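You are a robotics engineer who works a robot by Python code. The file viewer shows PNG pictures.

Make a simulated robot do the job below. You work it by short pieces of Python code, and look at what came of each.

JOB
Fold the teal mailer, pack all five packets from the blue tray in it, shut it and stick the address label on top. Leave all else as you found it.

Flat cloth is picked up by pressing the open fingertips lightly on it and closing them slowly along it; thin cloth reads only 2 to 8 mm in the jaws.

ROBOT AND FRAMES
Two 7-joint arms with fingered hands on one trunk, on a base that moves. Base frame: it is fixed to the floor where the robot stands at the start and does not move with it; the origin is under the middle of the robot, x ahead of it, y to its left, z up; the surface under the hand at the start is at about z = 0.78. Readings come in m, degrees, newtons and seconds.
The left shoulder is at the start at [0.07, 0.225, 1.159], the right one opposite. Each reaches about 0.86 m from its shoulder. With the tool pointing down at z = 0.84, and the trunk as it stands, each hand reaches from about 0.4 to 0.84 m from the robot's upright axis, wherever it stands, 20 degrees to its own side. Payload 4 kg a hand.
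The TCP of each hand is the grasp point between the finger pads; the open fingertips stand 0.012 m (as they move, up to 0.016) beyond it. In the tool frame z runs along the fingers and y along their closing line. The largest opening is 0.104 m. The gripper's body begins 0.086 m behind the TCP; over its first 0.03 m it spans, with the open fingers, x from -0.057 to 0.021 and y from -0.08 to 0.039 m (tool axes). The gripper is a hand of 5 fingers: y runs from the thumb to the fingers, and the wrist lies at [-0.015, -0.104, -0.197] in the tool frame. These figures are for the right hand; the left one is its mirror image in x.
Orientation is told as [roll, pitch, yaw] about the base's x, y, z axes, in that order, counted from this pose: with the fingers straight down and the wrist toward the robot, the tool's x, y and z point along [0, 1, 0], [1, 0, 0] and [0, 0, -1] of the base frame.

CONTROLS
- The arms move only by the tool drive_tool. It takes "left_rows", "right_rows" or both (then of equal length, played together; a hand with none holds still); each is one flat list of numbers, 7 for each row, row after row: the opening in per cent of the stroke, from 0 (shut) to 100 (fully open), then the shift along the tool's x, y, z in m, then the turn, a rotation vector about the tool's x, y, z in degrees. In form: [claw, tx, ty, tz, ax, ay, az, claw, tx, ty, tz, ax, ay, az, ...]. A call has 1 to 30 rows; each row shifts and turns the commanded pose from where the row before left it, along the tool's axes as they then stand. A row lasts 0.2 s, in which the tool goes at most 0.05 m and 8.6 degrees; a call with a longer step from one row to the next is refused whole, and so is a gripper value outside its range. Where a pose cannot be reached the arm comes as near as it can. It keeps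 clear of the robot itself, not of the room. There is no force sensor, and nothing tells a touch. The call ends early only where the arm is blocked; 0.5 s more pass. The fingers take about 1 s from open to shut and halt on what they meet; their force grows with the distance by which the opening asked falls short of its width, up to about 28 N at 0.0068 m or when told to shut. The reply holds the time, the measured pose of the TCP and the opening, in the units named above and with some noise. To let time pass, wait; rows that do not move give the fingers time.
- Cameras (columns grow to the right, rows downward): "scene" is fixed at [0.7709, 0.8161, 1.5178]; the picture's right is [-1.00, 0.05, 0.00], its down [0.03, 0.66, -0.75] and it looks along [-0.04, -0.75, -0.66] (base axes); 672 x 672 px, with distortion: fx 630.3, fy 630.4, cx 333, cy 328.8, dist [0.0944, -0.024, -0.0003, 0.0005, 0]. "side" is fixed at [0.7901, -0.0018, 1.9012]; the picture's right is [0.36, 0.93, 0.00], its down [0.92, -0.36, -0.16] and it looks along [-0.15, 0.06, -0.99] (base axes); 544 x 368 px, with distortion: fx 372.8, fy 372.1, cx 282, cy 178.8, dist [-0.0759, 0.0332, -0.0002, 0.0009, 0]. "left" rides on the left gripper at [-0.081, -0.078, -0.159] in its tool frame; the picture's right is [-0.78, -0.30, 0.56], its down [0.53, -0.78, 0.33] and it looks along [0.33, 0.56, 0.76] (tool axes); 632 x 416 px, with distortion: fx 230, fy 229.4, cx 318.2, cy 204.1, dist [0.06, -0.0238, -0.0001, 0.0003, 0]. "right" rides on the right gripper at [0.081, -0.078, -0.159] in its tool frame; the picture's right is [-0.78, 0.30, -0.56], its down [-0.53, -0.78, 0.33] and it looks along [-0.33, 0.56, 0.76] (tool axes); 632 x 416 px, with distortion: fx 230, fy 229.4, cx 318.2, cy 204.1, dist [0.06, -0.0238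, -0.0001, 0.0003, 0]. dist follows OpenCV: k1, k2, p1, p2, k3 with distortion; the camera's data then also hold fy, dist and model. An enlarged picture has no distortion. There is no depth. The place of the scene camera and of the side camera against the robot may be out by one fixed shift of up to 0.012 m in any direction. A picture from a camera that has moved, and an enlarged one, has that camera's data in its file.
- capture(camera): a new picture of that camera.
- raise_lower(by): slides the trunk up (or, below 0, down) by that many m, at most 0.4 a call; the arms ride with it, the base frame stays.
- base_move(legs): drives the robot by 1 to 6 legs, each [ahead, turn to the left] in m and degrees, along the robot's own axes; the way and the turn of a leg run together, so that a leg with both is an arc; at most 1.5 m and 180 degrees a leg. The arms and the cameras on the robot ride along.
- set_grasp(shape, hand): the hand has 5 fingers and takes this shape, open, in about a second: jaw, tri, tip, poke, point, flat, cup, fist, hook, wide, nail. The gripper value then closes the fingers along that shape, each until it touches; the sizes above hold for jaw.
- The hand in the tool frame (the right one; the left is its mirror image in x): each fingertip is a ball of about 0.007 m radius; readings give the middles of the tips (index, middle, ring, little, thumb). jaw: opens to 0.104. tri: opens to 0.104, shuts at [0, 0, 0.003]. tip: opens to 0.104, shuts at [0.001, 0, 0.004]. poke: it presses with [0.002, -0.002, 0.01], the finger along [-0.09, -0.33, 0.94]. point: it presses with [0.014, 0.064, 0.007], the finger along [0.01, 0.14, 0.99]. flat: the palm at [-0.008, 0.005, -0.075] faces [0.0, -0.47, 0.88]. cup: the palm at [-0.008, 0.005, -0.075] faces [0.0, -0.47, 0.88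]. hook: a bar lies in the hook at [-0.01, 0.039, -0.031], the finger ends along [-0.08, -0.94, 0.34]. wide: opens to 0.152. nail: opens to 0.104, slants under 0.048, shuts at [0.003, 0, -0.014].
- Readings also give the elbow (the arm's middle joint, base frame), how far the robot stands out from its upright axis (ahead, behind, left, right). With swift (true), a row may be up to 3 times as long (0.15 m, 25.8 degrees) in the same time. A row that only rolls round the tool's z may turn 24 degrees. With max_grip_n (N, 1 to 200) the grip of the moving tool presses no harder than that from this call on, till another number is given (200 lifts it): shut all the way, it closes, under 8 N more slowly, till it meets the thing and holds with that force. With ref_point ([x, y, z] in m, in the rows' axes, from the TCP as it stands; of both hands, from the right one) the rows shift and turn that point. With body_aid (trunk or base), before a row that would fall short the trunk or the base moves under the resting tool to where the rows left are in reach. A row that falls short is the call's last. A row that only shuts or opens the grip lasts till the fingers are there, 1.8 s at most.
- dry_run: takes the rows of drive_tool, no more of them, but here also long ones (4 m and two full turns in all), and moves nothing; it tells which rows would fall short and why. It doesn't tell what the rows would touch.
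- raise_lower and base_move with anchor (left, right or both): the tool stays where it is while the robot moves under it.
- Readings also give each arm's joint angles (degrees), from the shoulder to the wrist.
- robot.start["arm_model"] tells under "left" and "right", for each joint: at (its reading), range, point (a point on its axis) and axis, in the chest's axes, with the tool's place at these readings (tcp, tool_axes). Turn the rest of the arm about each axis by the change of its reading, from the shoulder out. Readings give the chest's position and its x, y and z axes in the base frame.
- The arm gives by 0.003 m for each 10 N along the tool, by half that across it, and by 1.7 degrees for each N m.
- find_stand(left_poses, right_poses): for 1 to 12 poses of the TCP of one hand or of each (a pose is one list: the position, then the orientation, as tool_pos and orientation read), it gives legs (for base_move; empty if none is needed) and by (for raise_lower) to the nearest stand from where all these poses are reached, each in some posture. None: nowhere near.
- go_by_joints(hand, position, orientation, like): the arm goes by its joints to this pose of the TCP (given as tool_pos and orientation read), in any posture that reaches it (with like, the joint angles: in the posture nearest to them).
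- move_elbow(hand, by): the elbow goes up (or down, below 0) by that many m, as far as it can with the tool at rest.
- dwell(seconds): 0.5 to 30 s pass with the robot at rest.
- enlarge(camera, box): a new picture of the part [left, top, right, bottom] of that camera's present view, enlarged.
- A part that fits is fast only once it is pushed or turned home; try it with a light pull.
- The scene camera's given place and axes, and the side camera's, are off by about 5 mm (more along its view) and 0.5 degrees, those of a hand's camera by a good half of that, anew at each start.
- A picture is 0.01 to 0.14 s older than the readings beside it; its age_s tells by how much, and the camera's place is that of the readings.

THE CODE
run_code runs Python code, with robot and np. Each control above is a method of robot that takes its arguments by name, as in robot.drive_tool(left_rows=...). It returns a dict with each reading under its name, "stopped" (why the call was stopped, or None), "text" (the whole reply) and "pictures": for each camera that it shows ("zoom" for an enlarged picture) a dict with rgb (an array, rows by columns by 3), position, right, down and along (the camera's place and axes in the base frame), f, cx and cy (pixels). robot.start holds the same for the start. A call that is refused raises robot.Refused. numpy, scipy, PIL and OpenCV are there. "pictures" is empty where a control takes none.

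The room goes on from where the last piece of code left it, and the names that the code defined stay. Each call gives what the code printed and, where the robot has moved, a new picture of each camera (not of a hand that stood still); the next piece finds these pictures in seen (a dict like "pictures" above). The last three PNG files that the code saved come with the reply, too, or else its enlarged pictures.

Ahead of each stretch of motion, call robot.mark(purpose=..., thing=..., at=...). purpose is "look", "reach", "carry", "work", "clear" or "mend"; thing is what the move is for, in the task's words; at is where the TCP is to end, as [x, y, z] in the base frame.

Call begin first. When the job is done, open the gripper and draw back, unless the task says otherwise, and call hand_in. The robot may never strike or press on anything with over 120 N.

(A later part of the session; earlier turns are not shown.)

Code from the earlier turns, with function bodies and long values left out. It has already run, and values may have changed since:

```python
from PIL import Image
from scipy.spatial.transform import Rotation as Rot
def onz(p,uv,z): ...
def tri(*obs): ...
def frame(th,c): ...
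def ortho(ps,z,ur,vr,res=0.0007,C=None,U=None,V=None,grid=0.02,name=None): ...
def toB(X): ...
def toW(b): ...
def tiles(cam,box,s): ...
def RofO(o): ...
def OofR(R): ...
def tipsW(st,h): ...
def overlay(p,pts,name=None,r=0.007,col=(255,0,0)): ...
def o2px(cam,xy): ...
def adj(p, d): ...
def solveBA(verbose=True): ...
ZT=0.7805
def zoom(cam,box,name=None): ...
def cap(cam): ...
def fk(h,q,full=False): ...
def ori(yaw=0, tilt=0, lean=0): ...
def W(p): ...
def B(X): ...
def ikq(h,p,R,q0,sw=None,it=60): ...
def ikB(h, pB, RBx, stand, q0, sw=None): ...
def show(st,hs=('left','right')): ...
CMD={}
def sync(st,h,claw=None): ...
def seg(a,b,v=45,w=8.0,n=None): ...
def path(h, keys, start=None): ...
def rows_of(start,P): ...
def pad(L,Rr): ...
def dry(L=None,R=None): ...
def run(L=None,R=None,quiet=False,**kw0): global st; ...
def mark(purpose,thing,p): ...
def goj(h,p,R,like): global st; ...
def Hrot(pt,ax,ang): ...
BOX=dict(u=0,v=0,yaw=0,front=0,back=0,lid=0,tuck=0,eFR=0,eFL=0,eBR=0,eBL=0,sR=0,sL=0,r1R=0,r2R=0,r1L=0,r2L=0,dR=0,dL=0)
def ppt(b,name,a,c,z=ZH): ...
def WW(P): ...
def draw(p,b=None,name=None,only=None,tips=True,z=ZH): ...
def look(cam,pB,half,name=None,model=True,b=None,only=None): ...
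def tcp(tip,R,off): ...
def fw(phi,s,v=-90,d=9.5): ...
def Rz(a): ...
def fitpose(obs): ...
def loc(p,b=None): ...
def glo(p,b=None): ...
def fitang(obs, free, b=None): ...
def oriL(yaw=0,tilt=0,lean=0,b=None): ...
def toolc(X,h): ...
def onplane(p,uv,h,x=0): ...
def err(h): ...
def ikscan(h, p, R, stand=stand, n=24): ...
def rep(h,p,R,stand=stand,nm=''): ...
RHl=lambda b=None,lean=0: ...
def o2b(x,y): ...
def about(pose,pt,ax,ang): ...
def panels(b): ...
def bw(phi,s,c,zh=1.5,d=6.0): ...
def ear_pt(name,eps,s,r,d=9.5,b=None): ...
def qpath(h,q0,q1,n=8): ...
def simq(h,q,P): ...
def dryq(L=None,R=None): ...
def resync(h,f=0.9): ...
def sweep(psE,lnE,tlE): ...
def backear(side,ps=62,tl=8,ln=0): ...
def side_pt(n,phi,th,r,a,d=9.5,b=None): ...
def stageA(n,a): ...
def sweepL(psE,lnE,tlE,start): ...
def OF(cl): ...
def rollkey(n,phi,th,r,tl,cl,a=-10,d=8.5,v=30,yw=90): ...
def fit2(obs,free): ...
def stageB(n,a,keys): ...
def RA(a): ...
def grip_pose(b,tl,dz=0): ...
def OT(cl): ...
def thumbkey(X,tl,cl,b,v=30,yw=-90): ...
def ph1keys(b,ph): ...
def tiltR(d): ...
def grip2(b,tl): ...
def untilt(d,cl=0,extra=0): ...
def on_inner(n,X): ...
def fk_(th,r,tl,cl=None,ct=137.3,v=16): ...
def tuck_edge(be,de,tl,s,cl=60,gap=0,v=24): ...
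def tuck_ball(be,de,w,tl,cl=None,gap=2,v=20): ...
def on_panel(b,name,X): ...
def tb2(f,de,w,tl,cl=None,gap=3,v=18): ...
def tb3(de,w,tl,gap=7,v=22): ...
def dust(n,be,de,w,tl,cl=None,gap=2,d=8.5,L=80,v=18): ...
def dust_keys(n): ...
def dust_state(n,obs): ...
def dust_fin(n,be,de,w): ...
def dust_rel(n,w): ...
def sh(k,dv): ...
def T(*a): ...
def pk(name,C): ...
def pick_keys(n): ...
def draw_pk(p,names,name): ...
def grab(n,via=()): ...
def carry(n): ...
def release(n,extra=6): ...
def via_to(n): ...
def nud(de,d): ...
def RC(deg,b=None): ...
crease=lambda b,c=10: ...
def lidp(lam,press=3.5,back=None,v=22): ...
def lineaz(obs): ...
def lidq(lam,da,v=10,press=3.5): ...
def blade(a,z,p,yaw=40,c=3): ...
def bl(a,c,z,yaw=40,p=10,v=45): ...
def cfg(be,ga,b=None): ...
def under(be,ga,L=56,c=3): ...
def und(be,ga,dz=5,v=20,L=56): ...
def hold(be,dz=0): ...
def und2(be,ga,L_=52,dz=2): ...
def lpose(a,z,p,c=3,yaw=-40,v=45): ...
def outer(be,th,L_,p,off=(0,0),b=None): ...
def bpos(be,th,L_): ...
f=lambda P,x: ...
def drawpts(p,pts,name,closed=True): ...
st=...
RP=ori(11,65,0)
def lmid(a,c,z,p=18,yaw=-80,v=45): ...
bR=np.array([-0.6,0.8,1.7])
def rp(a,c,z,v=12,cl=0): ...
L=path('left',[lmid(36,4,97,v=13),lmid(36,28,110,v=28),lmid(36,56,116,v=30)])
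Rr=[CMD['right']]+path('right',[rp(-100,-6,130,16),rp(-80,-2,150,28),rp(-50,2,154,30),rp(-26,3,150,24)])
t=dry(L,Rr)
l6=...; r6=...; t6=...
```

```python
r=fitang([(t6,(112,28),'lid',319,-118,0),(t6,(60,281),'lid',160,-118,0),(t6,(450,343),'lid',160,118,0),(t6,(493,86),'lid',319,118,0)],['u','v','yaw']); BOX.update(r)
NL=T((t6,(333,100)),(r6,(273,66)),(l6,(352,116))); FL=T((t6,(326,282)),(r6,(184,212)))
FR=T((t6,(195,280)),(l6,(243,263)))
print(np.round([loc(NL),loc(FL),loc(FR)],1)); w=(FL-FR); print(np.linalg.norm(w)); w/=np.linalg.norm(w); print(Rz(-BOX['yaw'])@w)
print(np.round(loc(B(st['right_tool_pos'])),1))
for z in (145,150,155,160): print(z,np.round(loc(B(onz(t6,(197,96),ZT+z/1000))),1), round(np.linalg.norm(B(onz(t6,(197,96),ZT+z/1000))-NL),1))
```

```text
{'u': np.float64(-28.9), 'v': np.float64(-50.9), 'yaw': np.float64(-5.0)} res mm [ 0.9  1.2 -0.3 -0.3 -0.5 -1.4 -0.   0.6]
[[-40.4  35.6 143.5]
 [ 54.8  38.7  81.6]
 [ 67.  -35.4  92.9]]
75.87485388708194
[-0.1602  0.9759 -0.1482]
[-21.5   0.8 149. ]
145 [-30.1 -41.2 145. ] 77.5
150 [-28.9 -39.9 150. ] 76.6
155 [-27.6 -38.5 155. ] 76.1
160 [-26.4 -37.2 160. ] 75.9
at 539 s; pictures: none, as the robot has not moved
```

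```python
ec=Rz(BOX['yaw'])@np.array([0,1.,0]); ax=np.cross(w,ec); dR=Rot.from_rotvec(ax/np.linalg.norm(ax)*np.arcsin(np.linalg.norm(ax))*0.9).as_matrix()
tcr=B(st['right_tool_pos']); fo=dR@((FL+FR)/2-tcr); print(np.round(Rz(-BOX['yaw'])@fo,1))
RP2=dR@RP; bR=np.array([0.8,-1.2,0.])
def rp(a,c,z,v=12,cl=0): return (glo((a,c,z))-bR,RP2,cl,v)
c0=-(Rz(-BOX['yaw'])@fo)[1]
Rr=path('right',[rp(-27,c0,143,8),rp(-33,c0,132,14),rp(-38,c0,122,12),rp(-41,c0,112,12),rp(-42.3,c0,104,9)])
L=[CMD['left']]*3+path('left',[lmid(35,24,108,v=33),lmid(34,2,98,v=25),lmid(34,1,89,v=9),lmid(34,1,81.5,v=4)])
print(len(L),len(Rr)); t=dry(L,Rr)
if 'every row' in t:
    mark('mend','address label',Rr[-1][0]); run(L,Rr); print(st['right_fingertips'],st['left_fingertips'])
    print([np.round(loc(B(X)),1).tolist() for X in tipsW(st,'left')])
    r6=look('right',glo((0,0,90)),70,'a.png',model=False); l6=look('left',glo((-10,0,90)),80,'b.png',model=False); t6=look('side',glo((0,0,80)),110,'c.png',only=['lid'])
```

```text
[ 82.3  -2.8 -61.9]
9 6
dry 9 rows: every row is in reach
left fingertips at the last pose, as now bent (base frame): [[0.497, -0.089, 0.865], [0.515, -0.106, 0.861], [0.539, -0.105, 0.864], [0.568, -0.091, 0.873], [0.486, -0.039, 0.879]]
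right fingertips at the last pose, as now bent (base frame): [[0.454, -0.056, 0.886], [0.448, -0.073, 0.887], [0.381, -0.065, 0.904], [0.371, -0.074, 0.903], [0.447, -0.06, 0.877]]
left tcp [-12.3  43.6  44.9] z [ 0.014 -0.182 -0.983] y [ 0.087 -0.979  0.182] w 0.0 q [84.6, 27.7, -136.6, 91.5, 15.9, 12.1, 54.4] el [-98. 364. 452.]
   tips [[-16.4, -47.5, 87.4], [7.6, -56.9, 86.1], [28.6, -43.6, 85.5], [48.5, -19.5, 95.7], [-47.4, -6.7, 101.3]]
right tcp [-71.5 -43.  106.2] z [ 0.919  0.085 -0.385] y [ 0.392 -0.101  0.914] w 0.0002 q [-0.3, 24.3, -72.0, 97.5, 78.3, 76.1, -62.1] el [-388. -341.  187.]
   tips [[-68.5, -34.8, 106.2], [-68.6, -51.7, 106.8], [-132.8, -72.3, 123.9], [-136.1, -84.8, 123.1], [-72.4, -40.8, 95.2]]
   err [ 2.  -3.3  1.5] [-0.5  0.1  0.1]
   err [0.  0.2 2.2] [-0.2 -0.6 -0.6]
[[0.008, 0.0004, 0.0035], [-0.0087, 0.0026, 0.0017], [-0.0245, -0.0049, -0.0656], [-0.0368, -0.0056, -0.0694], [0.0008, -0.0106, 0.0036]] [[-0.0123, 0.0966, -0.0253], [0.0108, 0.1077, -0.022], [0.0329, 0.0964, -0.0235], [0.0548, 0.0764, -0.0376], [-0.0396, 0.0565, -0.0468]]
[[12.1, 4.5, 87.4], [36.8, -2.8, 86.1], [56.6, 12.3, 85.5], [74.3, 38.0, 95.7], [-22.4, 42.4, 101.3]]
at 542 s; pictures: scene, right, left, side, a.png, b.png, c.png
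```

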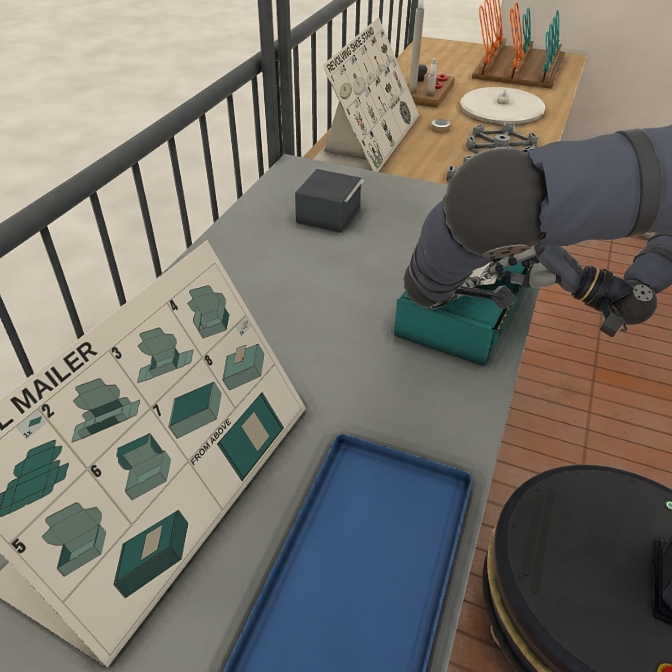

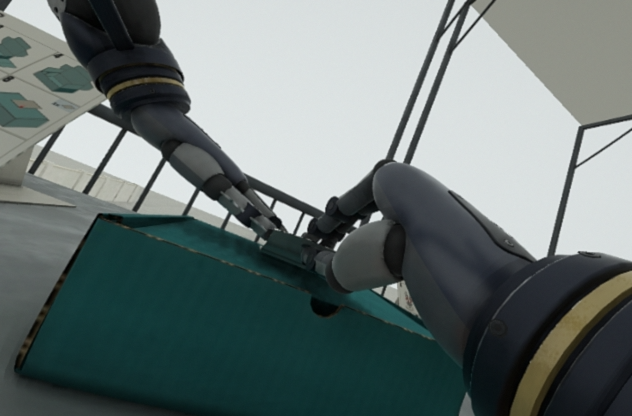

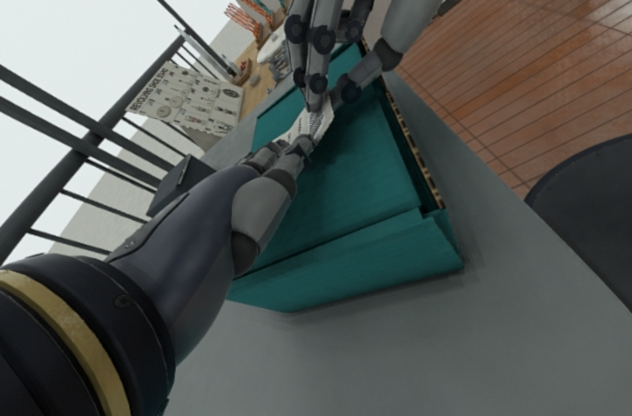

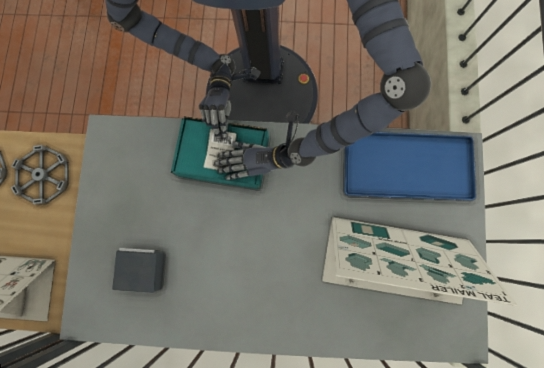

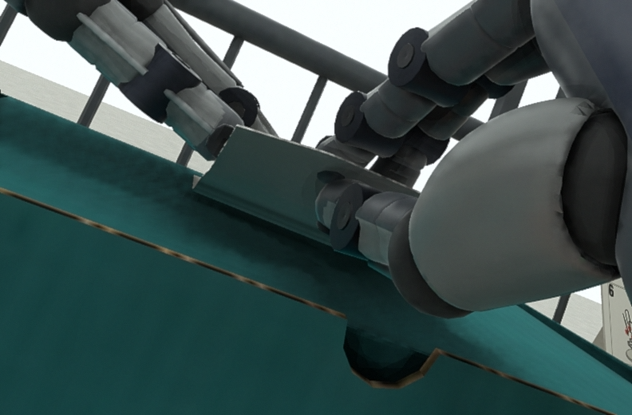

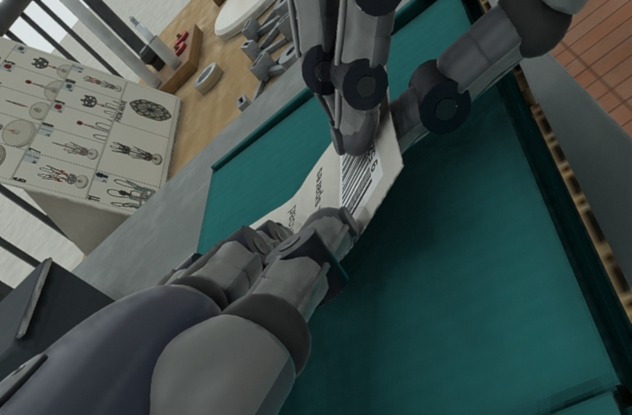

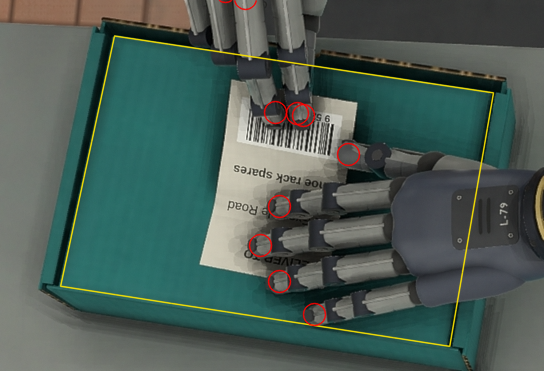

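```python
mark('clear','address label',rp(-70,c0,104)[0])
run(None,[(CMD['right'][0],RP2,16)],max_grip_n=200); print(st['right_fingertips'])
Rr=path('right',[rp(-50,c0,103.5,4,16),rp(-64,c0,104,7,16)])
run(None,Rr); print(st['right_fingertips'])
print([np.round(loc(B(X)),1).tolist() for X in tipsW(st,'left')])
r6=look('right',glo((0,0,90)),70,'a.png',model=False); l6=look('left',glo((-30,0,90)),80,'b.png',model=False); t6=look('side',glo((0,0,80)),110,'c.png',only=['lid'])
```

```text
right tcp [-71.  -43.1 106.5] z [ 0.919  0.085 -0.385] y [ 0.392 -0.101  0.914] w 0.0219 q [-0.3, 24.3, -71.9, 97.5, 78.3, 76.1, -62.1] el [-388. -341.  187.]
   tips [[-61.7, -35.5, 119.6], [-61.0, -52.6, 117.8], [-125.6, -71.9, 120.1], [-131.3, -83.7, 120.4], [-76.5, -40.9, 85.7]]
   err [0.5 0.1 2.5] [-0.2 -0.6 -0.6]
[[0.0088, 0.0149, 0.0042], [-0.0084, 0.0152, 0.0041], [-0.0248, -0.006, -0.0578], [-0.0362, -0.0068, -0.0642], [-0.0003, -0.0214, 0.0032]]
right tcp [-91.5 -42.9 105.3] z [ 0.919  0.085 -0.385] y [ 0.392 -0.101  0.914] w 0.0172 q [-1.7, 24.7, -74.0, 98.1, 76.9, 78.5, -62.4] el [-398. -342.  192.]
   tips [[-82.2, -35.3, 118.4], [-81.5, -52.4, 116.6], [-143.8, -71.8, 117.1], [-150.1, -83.4, 116.9], [-95.1, -41.4, 89.0]]
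   err [ 1.6 -1.6  1.3] [-0.2 -0.6 -0.6]
[[0.0088, 0.0149, 0.0042], [-0.0084, 0.0152, 0.0041], [-0.0251, -0.0068, -0.055], [-0.0364, -0.0083, -0.0617], [-0.0004, -0.0165, 0.0031]]
[[10.5, 5.6, 85.6], [34.6, -2.3, 84.8], [53.9, 11.8, 88.4], [71.9, 37.0, 97.3], [-24.7, 42.0, 102.4]]
at 545 s; pictures: scene, right, side, a.png, b.png, c.png
```

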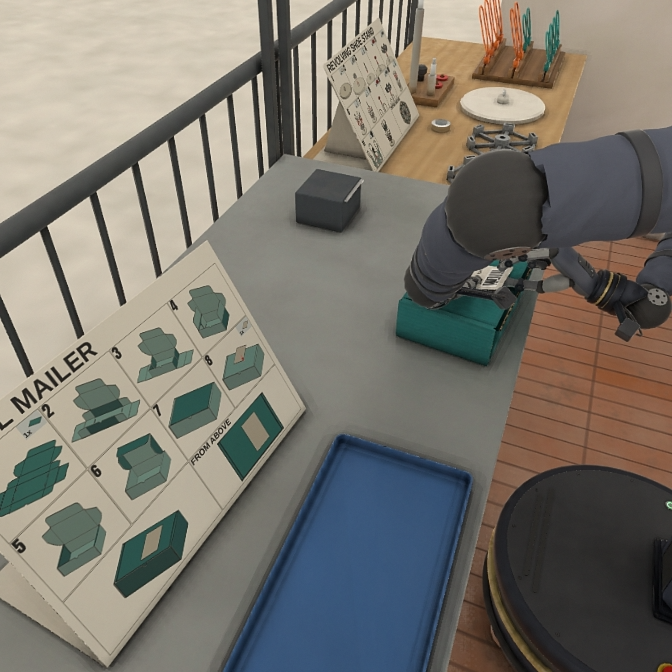

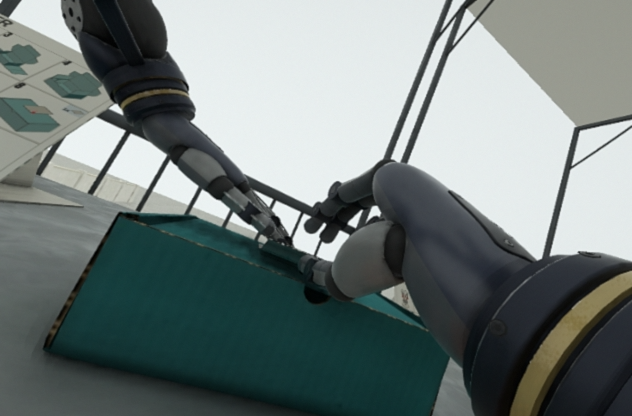

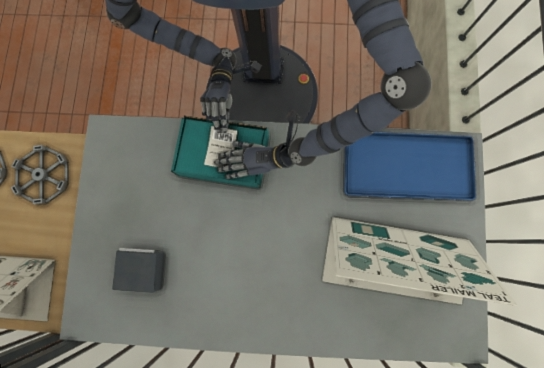

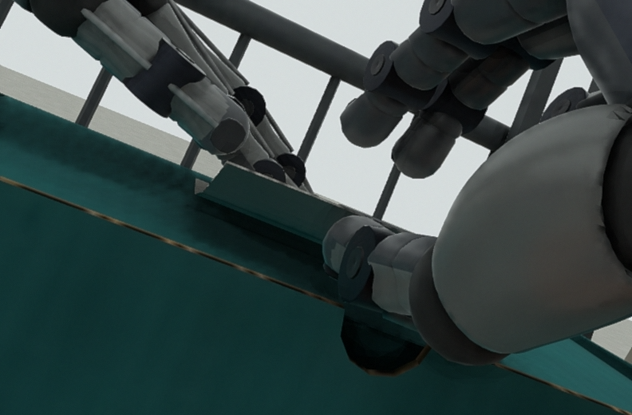

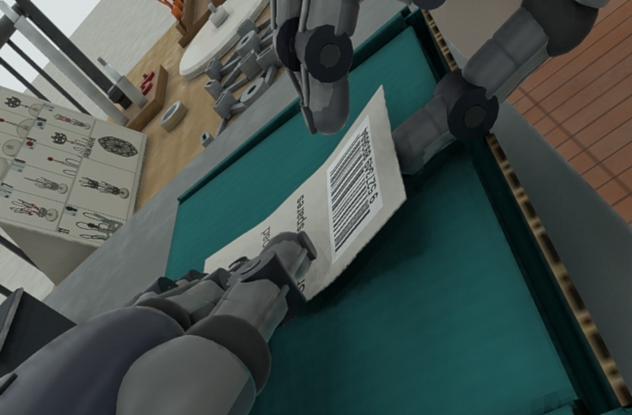

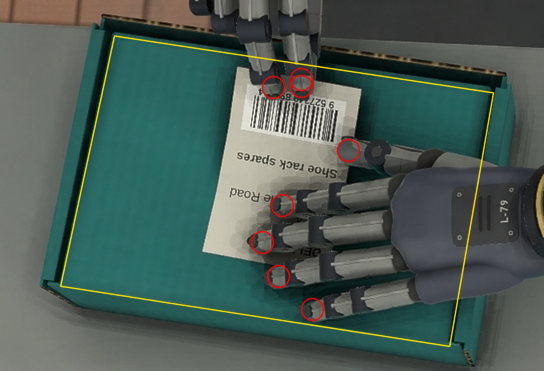

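```python
L=[lmid(35,1,80)[:3]]*2
Rr=[CMD['right'],rp(-76,c0,105,4,16)[:3]]
mark('clear','address label',Rr[-1][0]); run(L,Rr); print(st['right_fingertips'])
print([np.round(loc(B(X)),1).tolist() for X in tipsW(st,'left')])
r6=look('right',glo((0,0,90)),70,'a.png',model=False); l6=look('left',glo((-30,0,90)),80,'b.png',model=False); t6=look('side',glo((0,0,80)),110,'c.png',only=['lid'])
```

```text
left tcp [-11.4  43.3  42.5] z [ 0.019 -0.192 -0.981] y [ 0.077 -0.978  0.193] w 0.0 q [83.9, 28.0, -136.1, 90.9, 15.5, 13.0, 53.6] el [-98. 366. 450.]
   tips [[-17.1, -47.4, 84.8], [6.3, -56.7, 82.8], [29.3, -43.7, 85.1], [48.4, -19.9, 94.3], [-47.4, -6.1, 99.2]]
right tcp [-103.9  -41.6  108.2] z [ 0.918  0.087 -0.388] y [ 0.396 -0.102  0.913] w 0.0166 q [-3.0, 24.9, -74.5, 99.0, 75.9, 79.2, -63.1] el [-403. -345.  192.]
   tips [[-94.5, -34.1, 121.3], [-93.8, -51.1, 119.4], [-156.1, -70.6, 120.1], [-162.4, -82.2, 119.9], [-107.5, -39.6, 92.4]]
   err [ 1.9 -3.5  0.6] [-1.1 -0.3 -0.4]
   err [ 1.2 -1.4  3.2] [-0.2 -0.4 -0.5]
[[0.0088, 0.0149, 0.0042], [-0.0084, 0.0152, 0.0041], [-0.0251, -0.0068, -0.055], [-0.0364, -0.0083, -0.0617], [0.0001, -0.016, 0.003]]
[[11.5, 4.5, 84.8], [35.5, -2.7, 82.8], [57.3, 12.3, 85.1], [74.3, 37.7, 94.3], [-22.4, 43.0, 99.2]]
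at 546 s; pictures: scene, right, side, a.png, b.png, c.png
```

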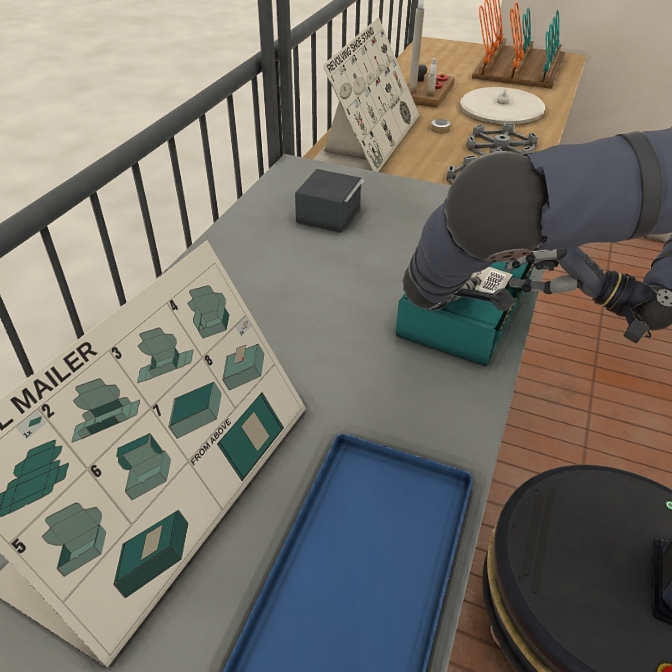

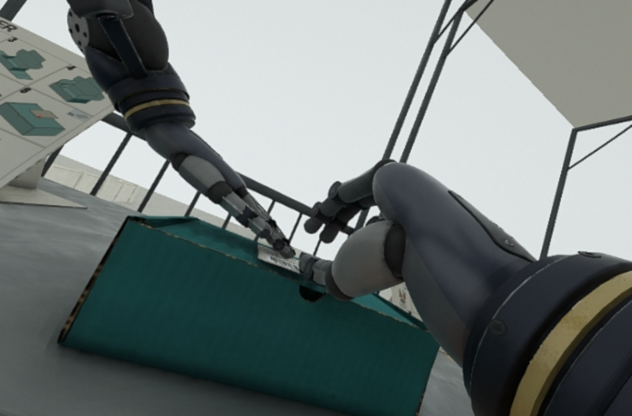

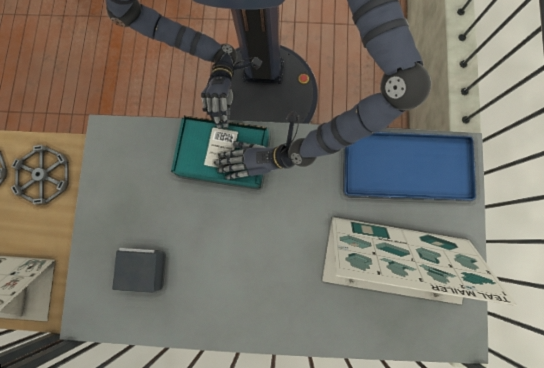

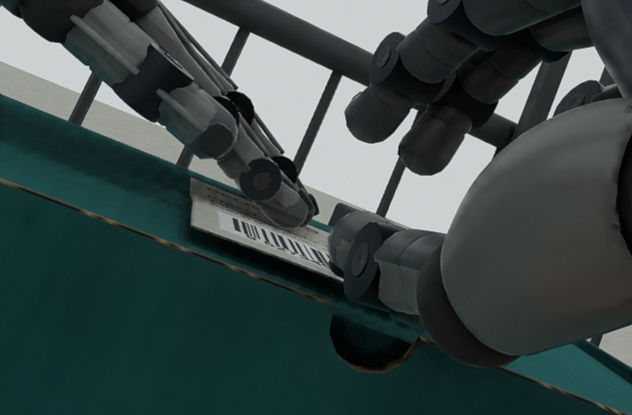

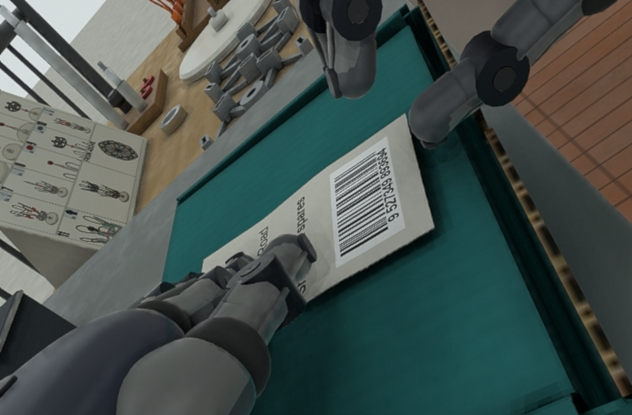

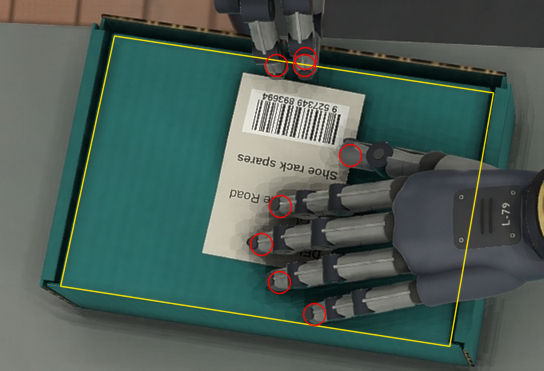

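```python
r=fitang([(t6,(112,26),'lid',319,-118,0),(t6,(61,278),'lid',160,-118,0),(t6,(451,340),'lid',160,118,0),(t6,(494,84),'lid',319,118,0)],['u','v','yaw']); BOX.update(r)
for uv in [(243,73),(364,94),(203,252)]: print(np.round(loc(B(onz(t6,uv,ZT+0.079))),1))
Rr=path('right',[(CMD['right'][0]+[-28,-14,18],RP2,22,36),((-150,-150,160),ori(10,58,0),60,42),((-135,-290,185),ori(18,50,0),100,42)])
L=[lmid(37,1,77.5)[:3]]*2+path('left',[lmid(33,1,95,v=18),lmid(10,1,97,v=24),lmid(-4,1,92,v=16),lmid(-4,1,83,v=9),lmid(-4,1,76.5,v=3.5)]); L+=[L[-1]]*2
print(len(L),len(Rr)); t=dry(L,Rr)
if 'every row' in t:
    mark('work','address label',L[-1][0]); run(L,Rr); print(st['left_fingertips'])
    print([np.round(loc(B(X)),1).tolist() for X in tipsW(st,'left')])
    r6=look('right',glo((0,0,80)),100,'a.png',model=False); l6=look('left',glo((-30,0,90)),80,'b.png',model=False); t6=look('side',glo((0,0,80)),110,'c.png',only=['lid'])
```

```text
{'u': np.float64(-33.4), 'v': np.float64(-50.9), 'yaw': np.float64(-5.0)} res mm [ 1.3  1.1 -0.4 -0.  -0.7 -1.3 -0.3  0.3]
[-63.7 -33.9  79. ]
[-62.   41.3  79. ]
[ 49.3 -37.3  79. ]
10 9
dry 10 rows: every row is in reach
left fingertips at the last pose, as now bent (base frame): [[0.46, -0.067, 0.859], [0.477, -0.085, 0.857], [0.502, -0.083, 0.859], [0.531, -0.069, 0.868], [0.449, -0.018, 0.875]]
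right fingertips at the last pose, as now bent (base frame): [[0.299, -0.252, 0.976], [0.296, -0.269, 0.976], [0.235, -0.278, 0.997], [0.228, -0.288, 1.001], [0.277, -0.258, 0.953]]
left tcp [-55.4  47.2  41.4] z [ 0.021 -0.195 -0.981] y [ 0.085 -0.977  0.196] w 0.0959 q [80.8, 33.0, -133.5, 99.2, 13.7, 6.2, 50.6] el [-114.  395.  440.]
   tips [[-59.3, -42.4, 85.0], [-36.2, -52.2, 82.3], [-15.2, -40.6, 84.7], [4.9, -15.3, 93.4], [-91.0, -2.4, 98.2]]
right tcp [-138.6 -291.   185.3] z [ 0.73   0.234 -0.643] y [0.613 0.193 0.766] w 0.0983 q [-8.1, 90.0, -71.3, 129.8, 84.7, 68.3, -37.4] el [-388. -555.  475.]
   tips [[-105.4, -270.7, 223.6], [-96.8, -287.1, 228.2], [-175.3, -329.1, 215.4], [-177.6, -341.7, 218.5], [-174.8, -301.8, 138.1]]
   err [ 1.3 -3.1  3. ] [-1.3 -0.3  0.1]
   err [-3.6 -1.   0.3] [ 0.1  0.  -0.3]
[[-0.0116, 0.0957, -0.0254], [0.0106, 0.1067, -0.0203], [0.0325, 0.0977, -0.0245], [0.0548, 0.0764, -0.0376], [-0.0396, 0.0565, -0.0468]]
[[-26.6, 6.2, 85.0], [-2.6, -1.5, 82.3], [17.2, 11.8, 84.7], [35.1, 38.8, 93.4], [-61.6, 43.3, 98.2]]
at 549 s; pictures: scene, right, left, side, a.png, b.png, c.png
```

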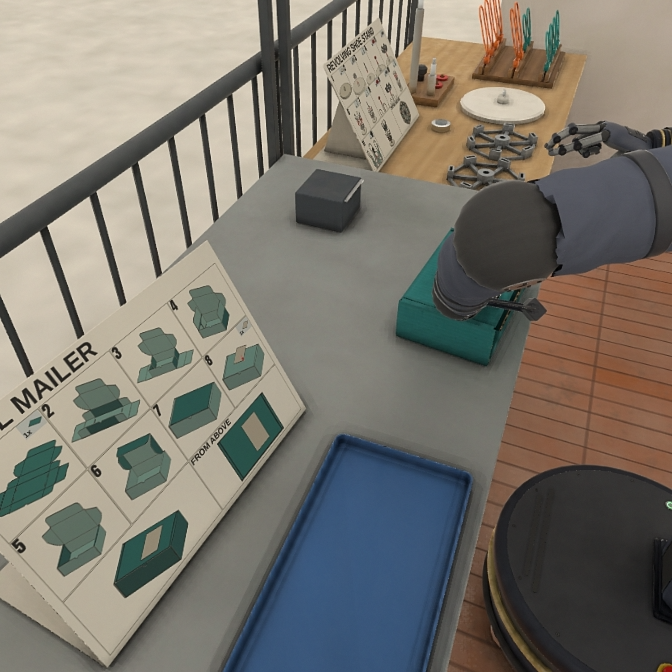

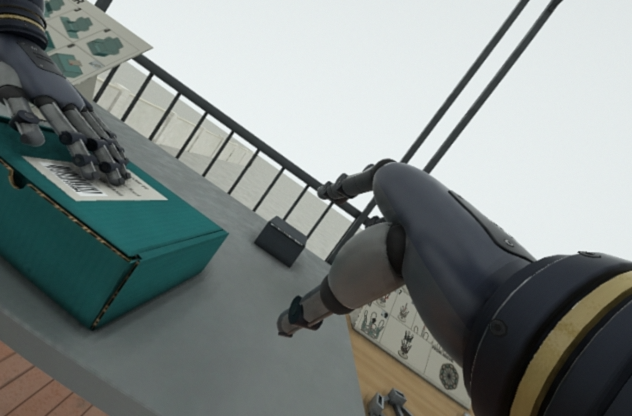

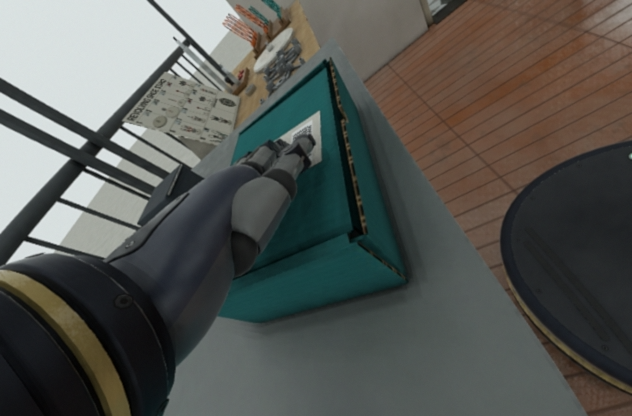

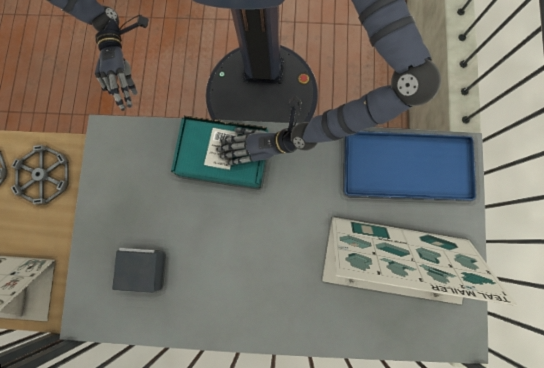

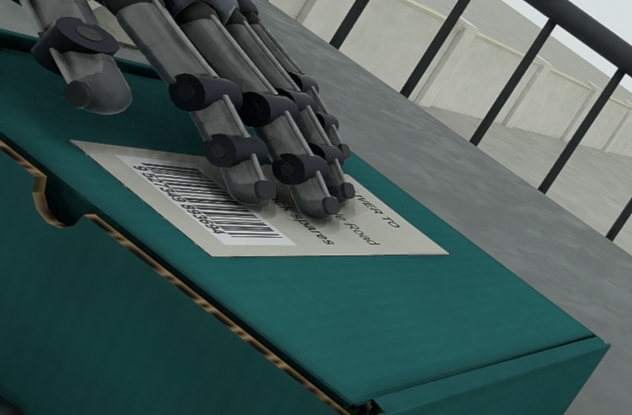

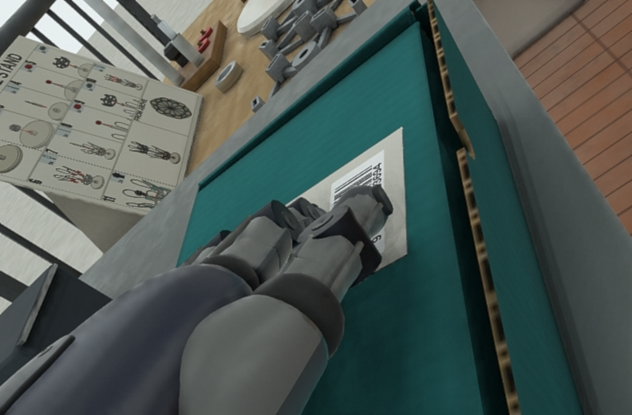

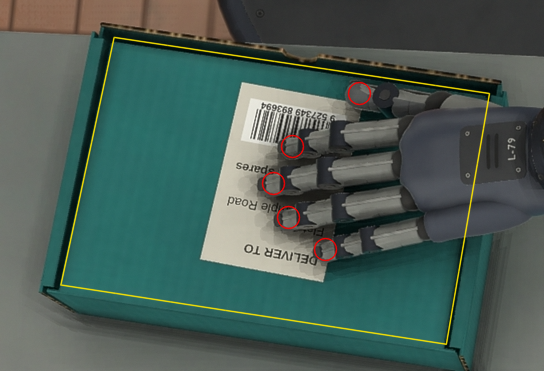

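```python
L=path('left',[lmid(-8,1,94,v=18),lmid(-30,1,96,v=24),lmid(-43,1,91,v=16),lmid(-43,1,82,v=9),lmid(-43,1,75.5,v=3.5)]); L+=[L[-1]]*2
t=dry(L)
if 'every row' in t:
    mark('work','address label',L[-1][0]); run(L); print(st['left_fingertips'])
    print([np.round(loc(B(X)),1).tolist() for X in tipsW(st,'left')])
    r6=look('right',glo((0,0,80)),70,'a.png',model=False); t6=look('side',glo((0,0,80)),110,'c.png',model=False)
```

```text
dry 8 rows: every row is in reach
left fingertips at the last pose, as now bent (base frame): [[0.427, -0.047, 0.859], [0.444, -0.066, 0.857], [0.468, -0.065, 0.858], [0.497, -0.05, 0.867], [0.415, 0.002, 0.874]]
left tcp [-92.8  51.5  40.2] z [ 0.02  -0.19  -0.982] y [ 0.086 -0.978  0.191] w 0.0959 q [78.1, 37.0, -132.0, 106.2, 11.6, 0.5, 48.3] el [-130.  414.  430.]
   tips [[-95.8, -38.6, 83.0], [-72.9, -48.3, 82.8], [-51.1, -36.4, 83.4], [-32.4, -11.2, 91.9], [-128.3, 1.7, 96.8]]
   err [ 2.8 -2.2  2.8] [-1.  -0.3  0.1]
[[-0.0108, 0.096, -0.025], [0.0112, 0.1075, -0.0225], [0.0339, 0.0978, -0.0249], [0.0548, 0.0764, -0.0376], [-0.0396, 0.0565, -0.0468]]
[[-63.2, 6.8, 83.0], [-39.5, -0.9, 82.8], [-18.9, 12.9, 83.4], [-2.5, 39.6, 91.9], [-99.1, 44.0, 96.8]]
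at 551 s; pictures: scene, left, side, a.png, c.png
```

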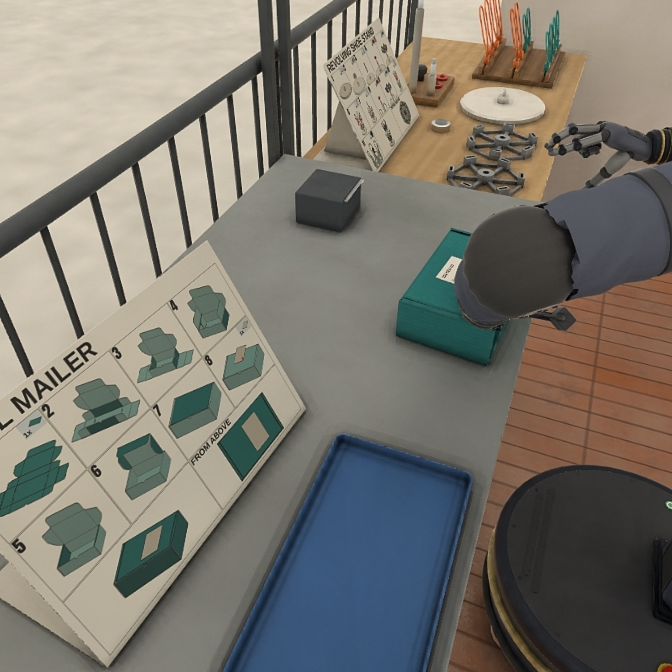

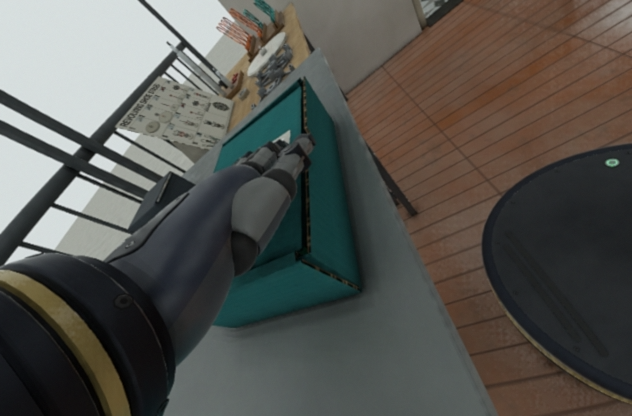

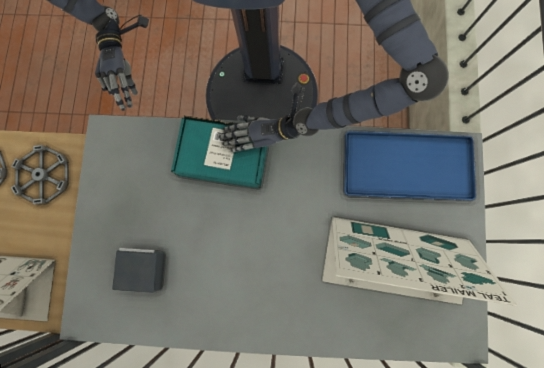

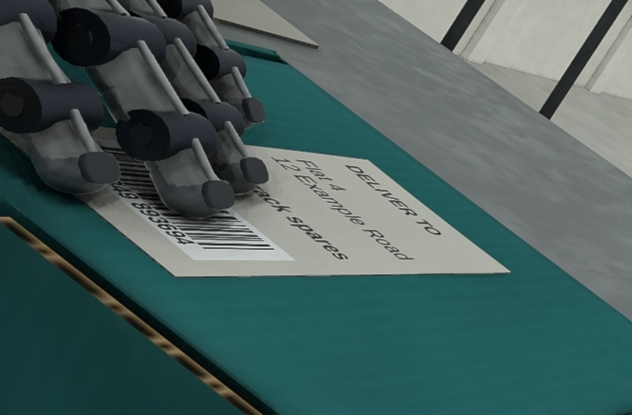

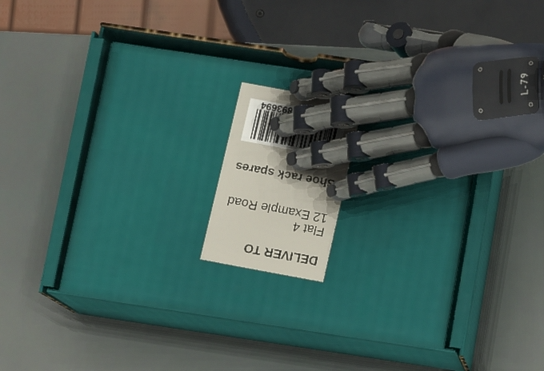

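```python
t_before=t6
L=path('left',[lmid(-42,1,82.5,v=7),lmid(-26,1,83,v=6),lmid(-22,6,100,v=18),lmid(-22,60,140,p=19,yaw=-72,v=40),lmid(-25,190,200,p=20,yaw=-52,v=42)])
print(len(L),[round(m) for q,e,m in simq('left',np.array(st['left_joint angles']),L)]); t=dry(L)
if 'every row' in t:
    mark('work','address label',L[3][0]); run(L[:4],quiet=True)
    print([np.round(loc(B(X)),1).tolist() for X in tipsW(st,'left')])
    mark('clear','address label',L[-1][0]); run(L[4:])
    r6=look('right',glo((0,0,70)),100,'a.png',model=False); s6=look('scene',glo((0,0,60)),140,'b.png',model=False); t6=look('side',glo((0,0,80)),110,'c.png',model=False)
```

```text
13 [14, 14, 13, 13, 13, 12, 11, 9, 7, 4, 0, 0, 0]
dry 13 rows: every row is in reach
left fingertips at the last pose, as now bent (base frame): [[0.531, 0.097, 0.983], [0.555, 0.088, 0.982], [0.576, 0.101, 0.984], [0.594, 0.127, 0.992], [0.497, 0.134, 1.0]]
[[-55.1, 7.9, 84.3], [-32.4, -0.1, 81.9], [-10.9, 13.5, 87.0], [7.3, 39.2, 96.7], [-89.4, 44.4, 101.9]]
left tcp [-105.5  217.6  164.8] z [ 0.07  -0.118 -0.99 ] y [ 0.538 -0.832  0.137] w 0.0003 q [110.9, 80.5, -147.8, 132.2, 68.1, -16.0, -2.8] el [-328.  549.  504.]
   tips [[-67.1, 135.8, 198.3], [-40.7, 137.6, 199.9], [-27.9, 157.8, 201.7], [-21.0, 188.2, 212.3], [-111.7, 154.6, 219.1]]
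   err [ 0.9 -3.1 -0.6] [-0.1  0.3 -0.1]
at 555 s; pictures: scene, left, side, a.png, b.png, c.png
```

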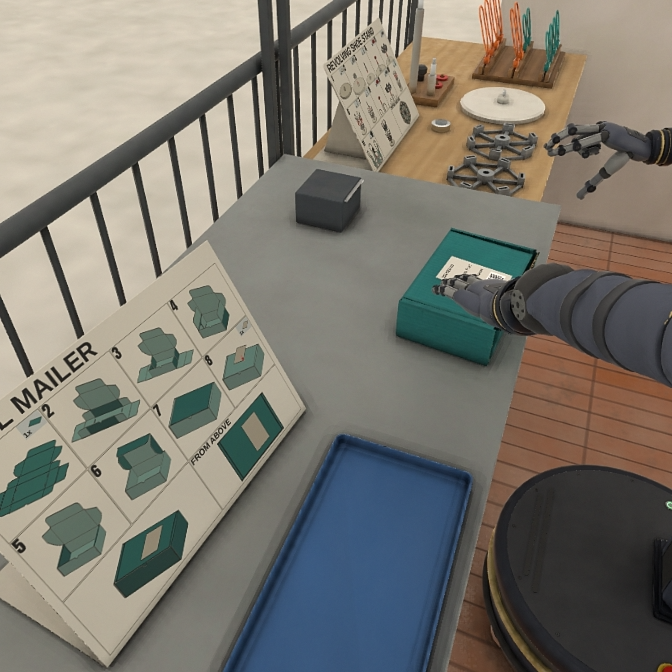

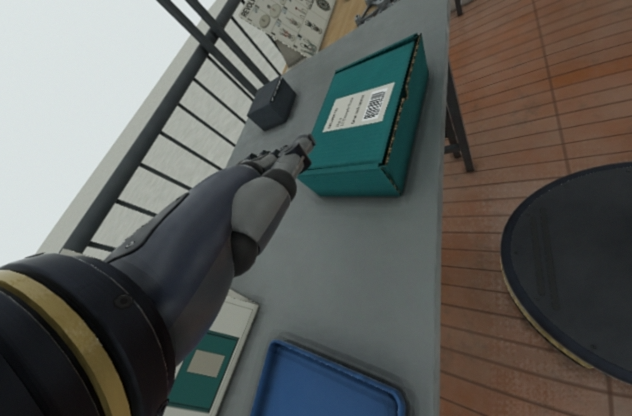

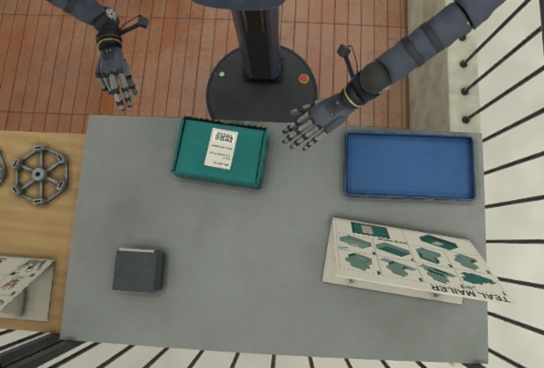

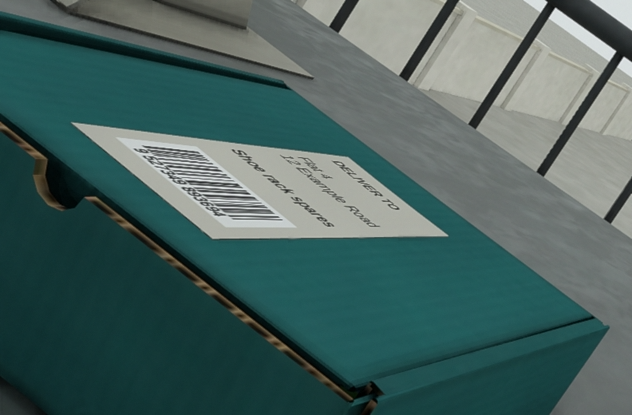

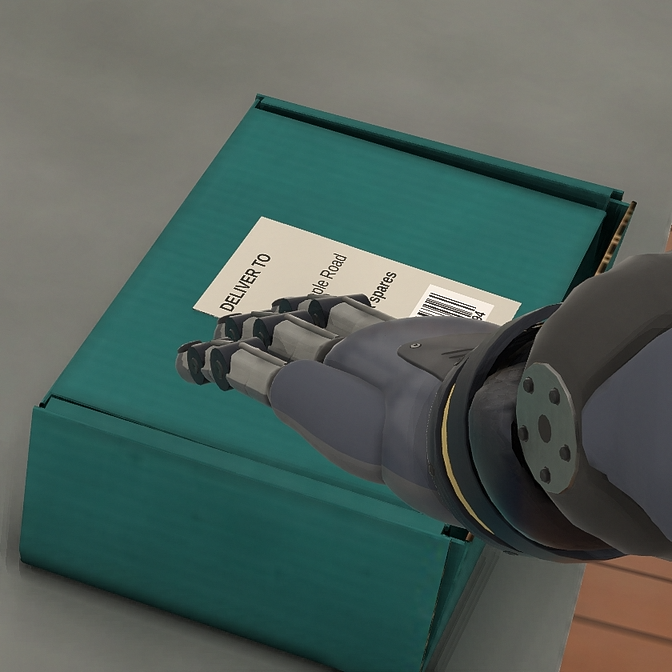

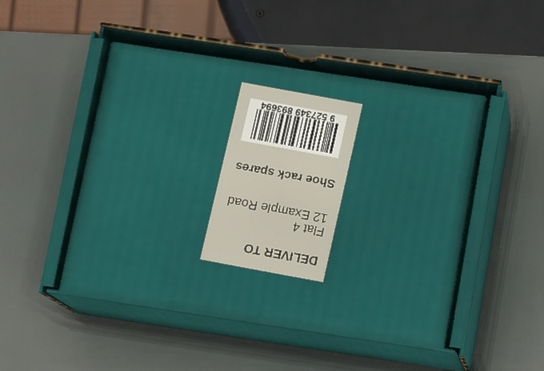

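```python
l6=look('left',glo((-30,20,50)),120,'a.png',model=False)
r7=look('right',glo((-30,-30,45)),135,'b.png',model=False)
s7=cap('scene'); t7=cap('side')
for uv in [(241,82),(363,103),(324,282),(201,259)]: print(np.round(loc(B(onz(t6,uv,ZT+0.078))),1))
im0=robot.start['pictures']['side']['rgb']; Image.fromarray(np.vstack([np.asarray(im0),np.asarray(t7['rgb'])]).astype(np.uint8)).save('c.png')
```

```text
[-63.4 -33.9  78. ]
[-61.7  42.7  78. ]
[52.1 38.7 78. ]
[ 49.6 -37.5  78. ]
at 555 s; pictures: a.png, b.png, c.png
```

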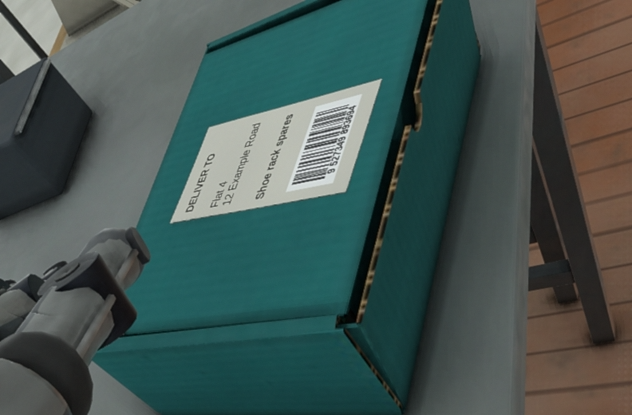

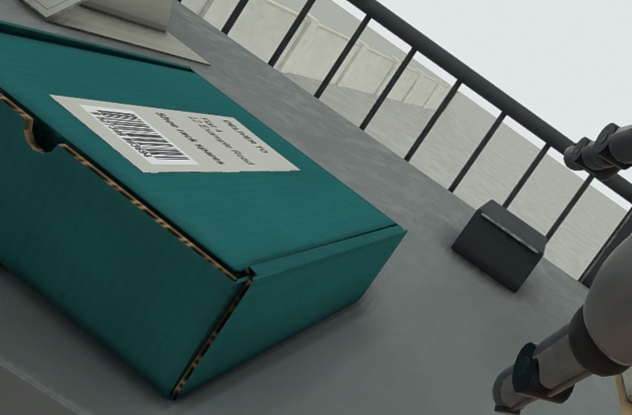

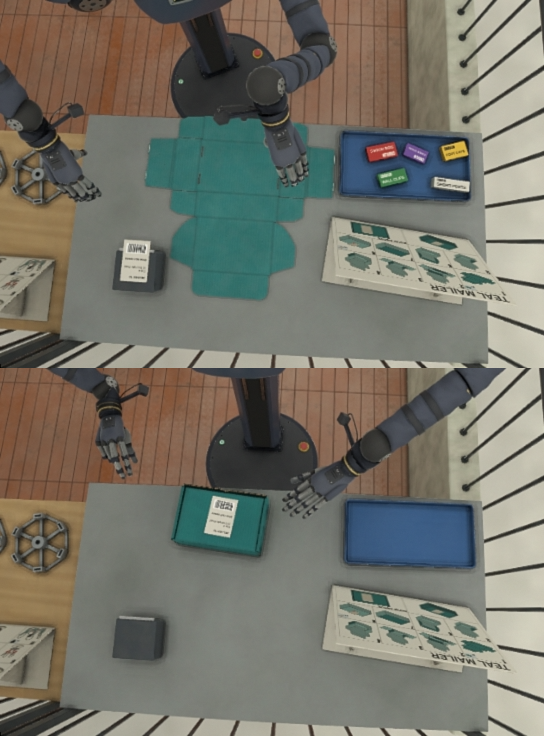

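```python
obs=[(t6,(111,42),'lid',319,-118,0),(t6,(59,285),'lid',160,-118,0),(t6,(446,347),'lid',160,118,0),(t6,(488,96),'lid',319,118,0),(t6,(102,23),'front',-159.5,-125.5,0),(t6,(501,81),'front',-159.5,125.5,0),
     (r7,(171,397),'front',-80,-125.5,0),(r7,(237,279),'front',-159.5,-125.5,0),(l6,(360,324),'front',-159.5,125.5,0),(l6,(404,411),'front',-80,125.5,0),(s6,(636,202),'front',-159.5,-125.5,0),(s6,(607,212),'lid',319,-118,0),(s6,(21,565),'back',80,127,0),(s6,(51,396),'lid',160,118,0)]
r=fitang(obs,['u','v','yaw','back','lid','front']); b3=dict(BOX,**r)
print('lid slope',180-b3['back']-b3['lid'],[np.round(loc(ppt(b3,'lid',a,0,0),b3),1) for a in (160,319)],np.round(loc(ppt(b3,'front',-159.5,0,3),b3),1))
draw(l6,b3,'a.png',only=['front','lid','sL'],tips=False); draw(r7,b3,'b.png',only=['front','lid','sR'],tips=False)
print(st['left_shape'],st['left_width'],st['right_shape'],st['right_width'])
for h in ('left','right'): print(h,[np.round(loc(B(X),b3)).tolist() for X in tipsW(st,h)])
```

```text
{'u': np.float64(-30.5), 'v': np.float64(-51.5), 'yaw': np.float64(-4.6), 'back': np.float64(92.8), 'lid': np.float64(89.4), 'front': np.float64(84.4)} res mm [ 0.2 -0.4  0.1  2.4 -0.2 -0.7 -0.4 -0.6 -0.8  0.2  0.2 -0.3 -1.6  0.3 -0.8  0.7 -0.   0.4  0.3 -0.2 -0.9  0.1 -0.4  0.2 -1.5 -1.8  1.3 -0.3]
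lid slope -2.217522330361305 [array([77.6, -0. , 81.4]), array([-81.2,  -0. ,  75.3])] [-87.6   0.   79.3]
flat 0.0003 tri 0.0983
left [[-52.0, 184.0, 198.0], [-25.0, 188.0, 200.0], [-14.0, 209.0, 202.0], [-10.0, 240.0, 212.0], [-98.0, 199.0, 219.0]]
right [[-56.0, -223.0, 223.0], [-46.0, -239.0, 228.0], [-121.0, -287.0, 215.0], [-122.0, -300.0, 218.0], [-123.0, -260.0, 138.0]]
at 555 s; pictures: a.png, b.png
```

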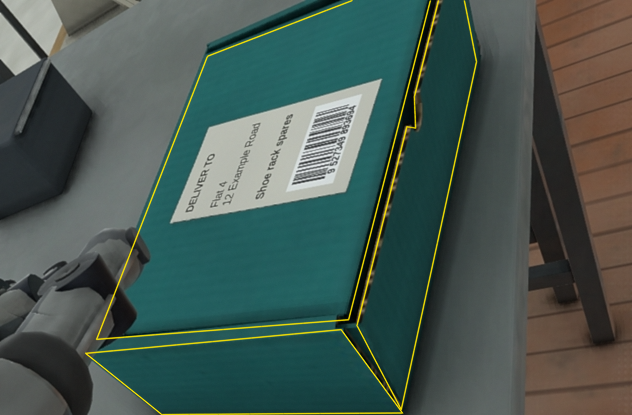

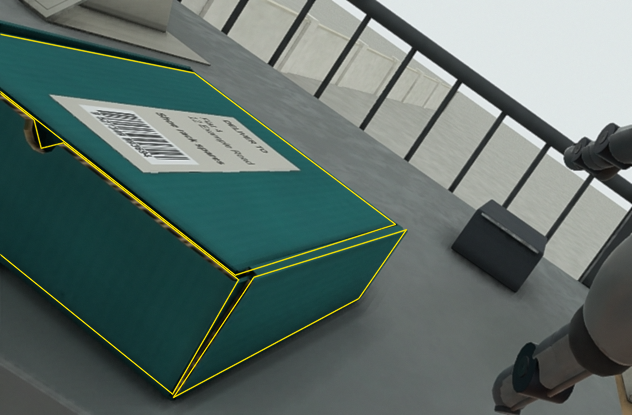

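```python
mark('clear','mailer',CMD['left'][0])
st=robot.set_grasp(shape='jaw',hand='left'); CMD['left']=(CMD['left'][0],CMD['left'][1],100.)
print(st['left_width'],st['right_width'],[np.round(loc(B(X),b3)).tolist() for X in tipsW(st,'left')])
t8=look('side',glo((0,0,80)),110,'a.png',model=False); r8=look('right',glo((-30,-10,55)),150,'b.png',model=False)
```

```text
0.0977 0.0983 [[-66.0, 212.0, 170.0], [-51.0, 221.0, 169.0], [-35.0, 228.0, 175.0], [-27.0, 245.0, 194.0], [-135.0, 297.0, 152.0]]
at 556 s; pictures: scene, left, side, a.png, b.png
```

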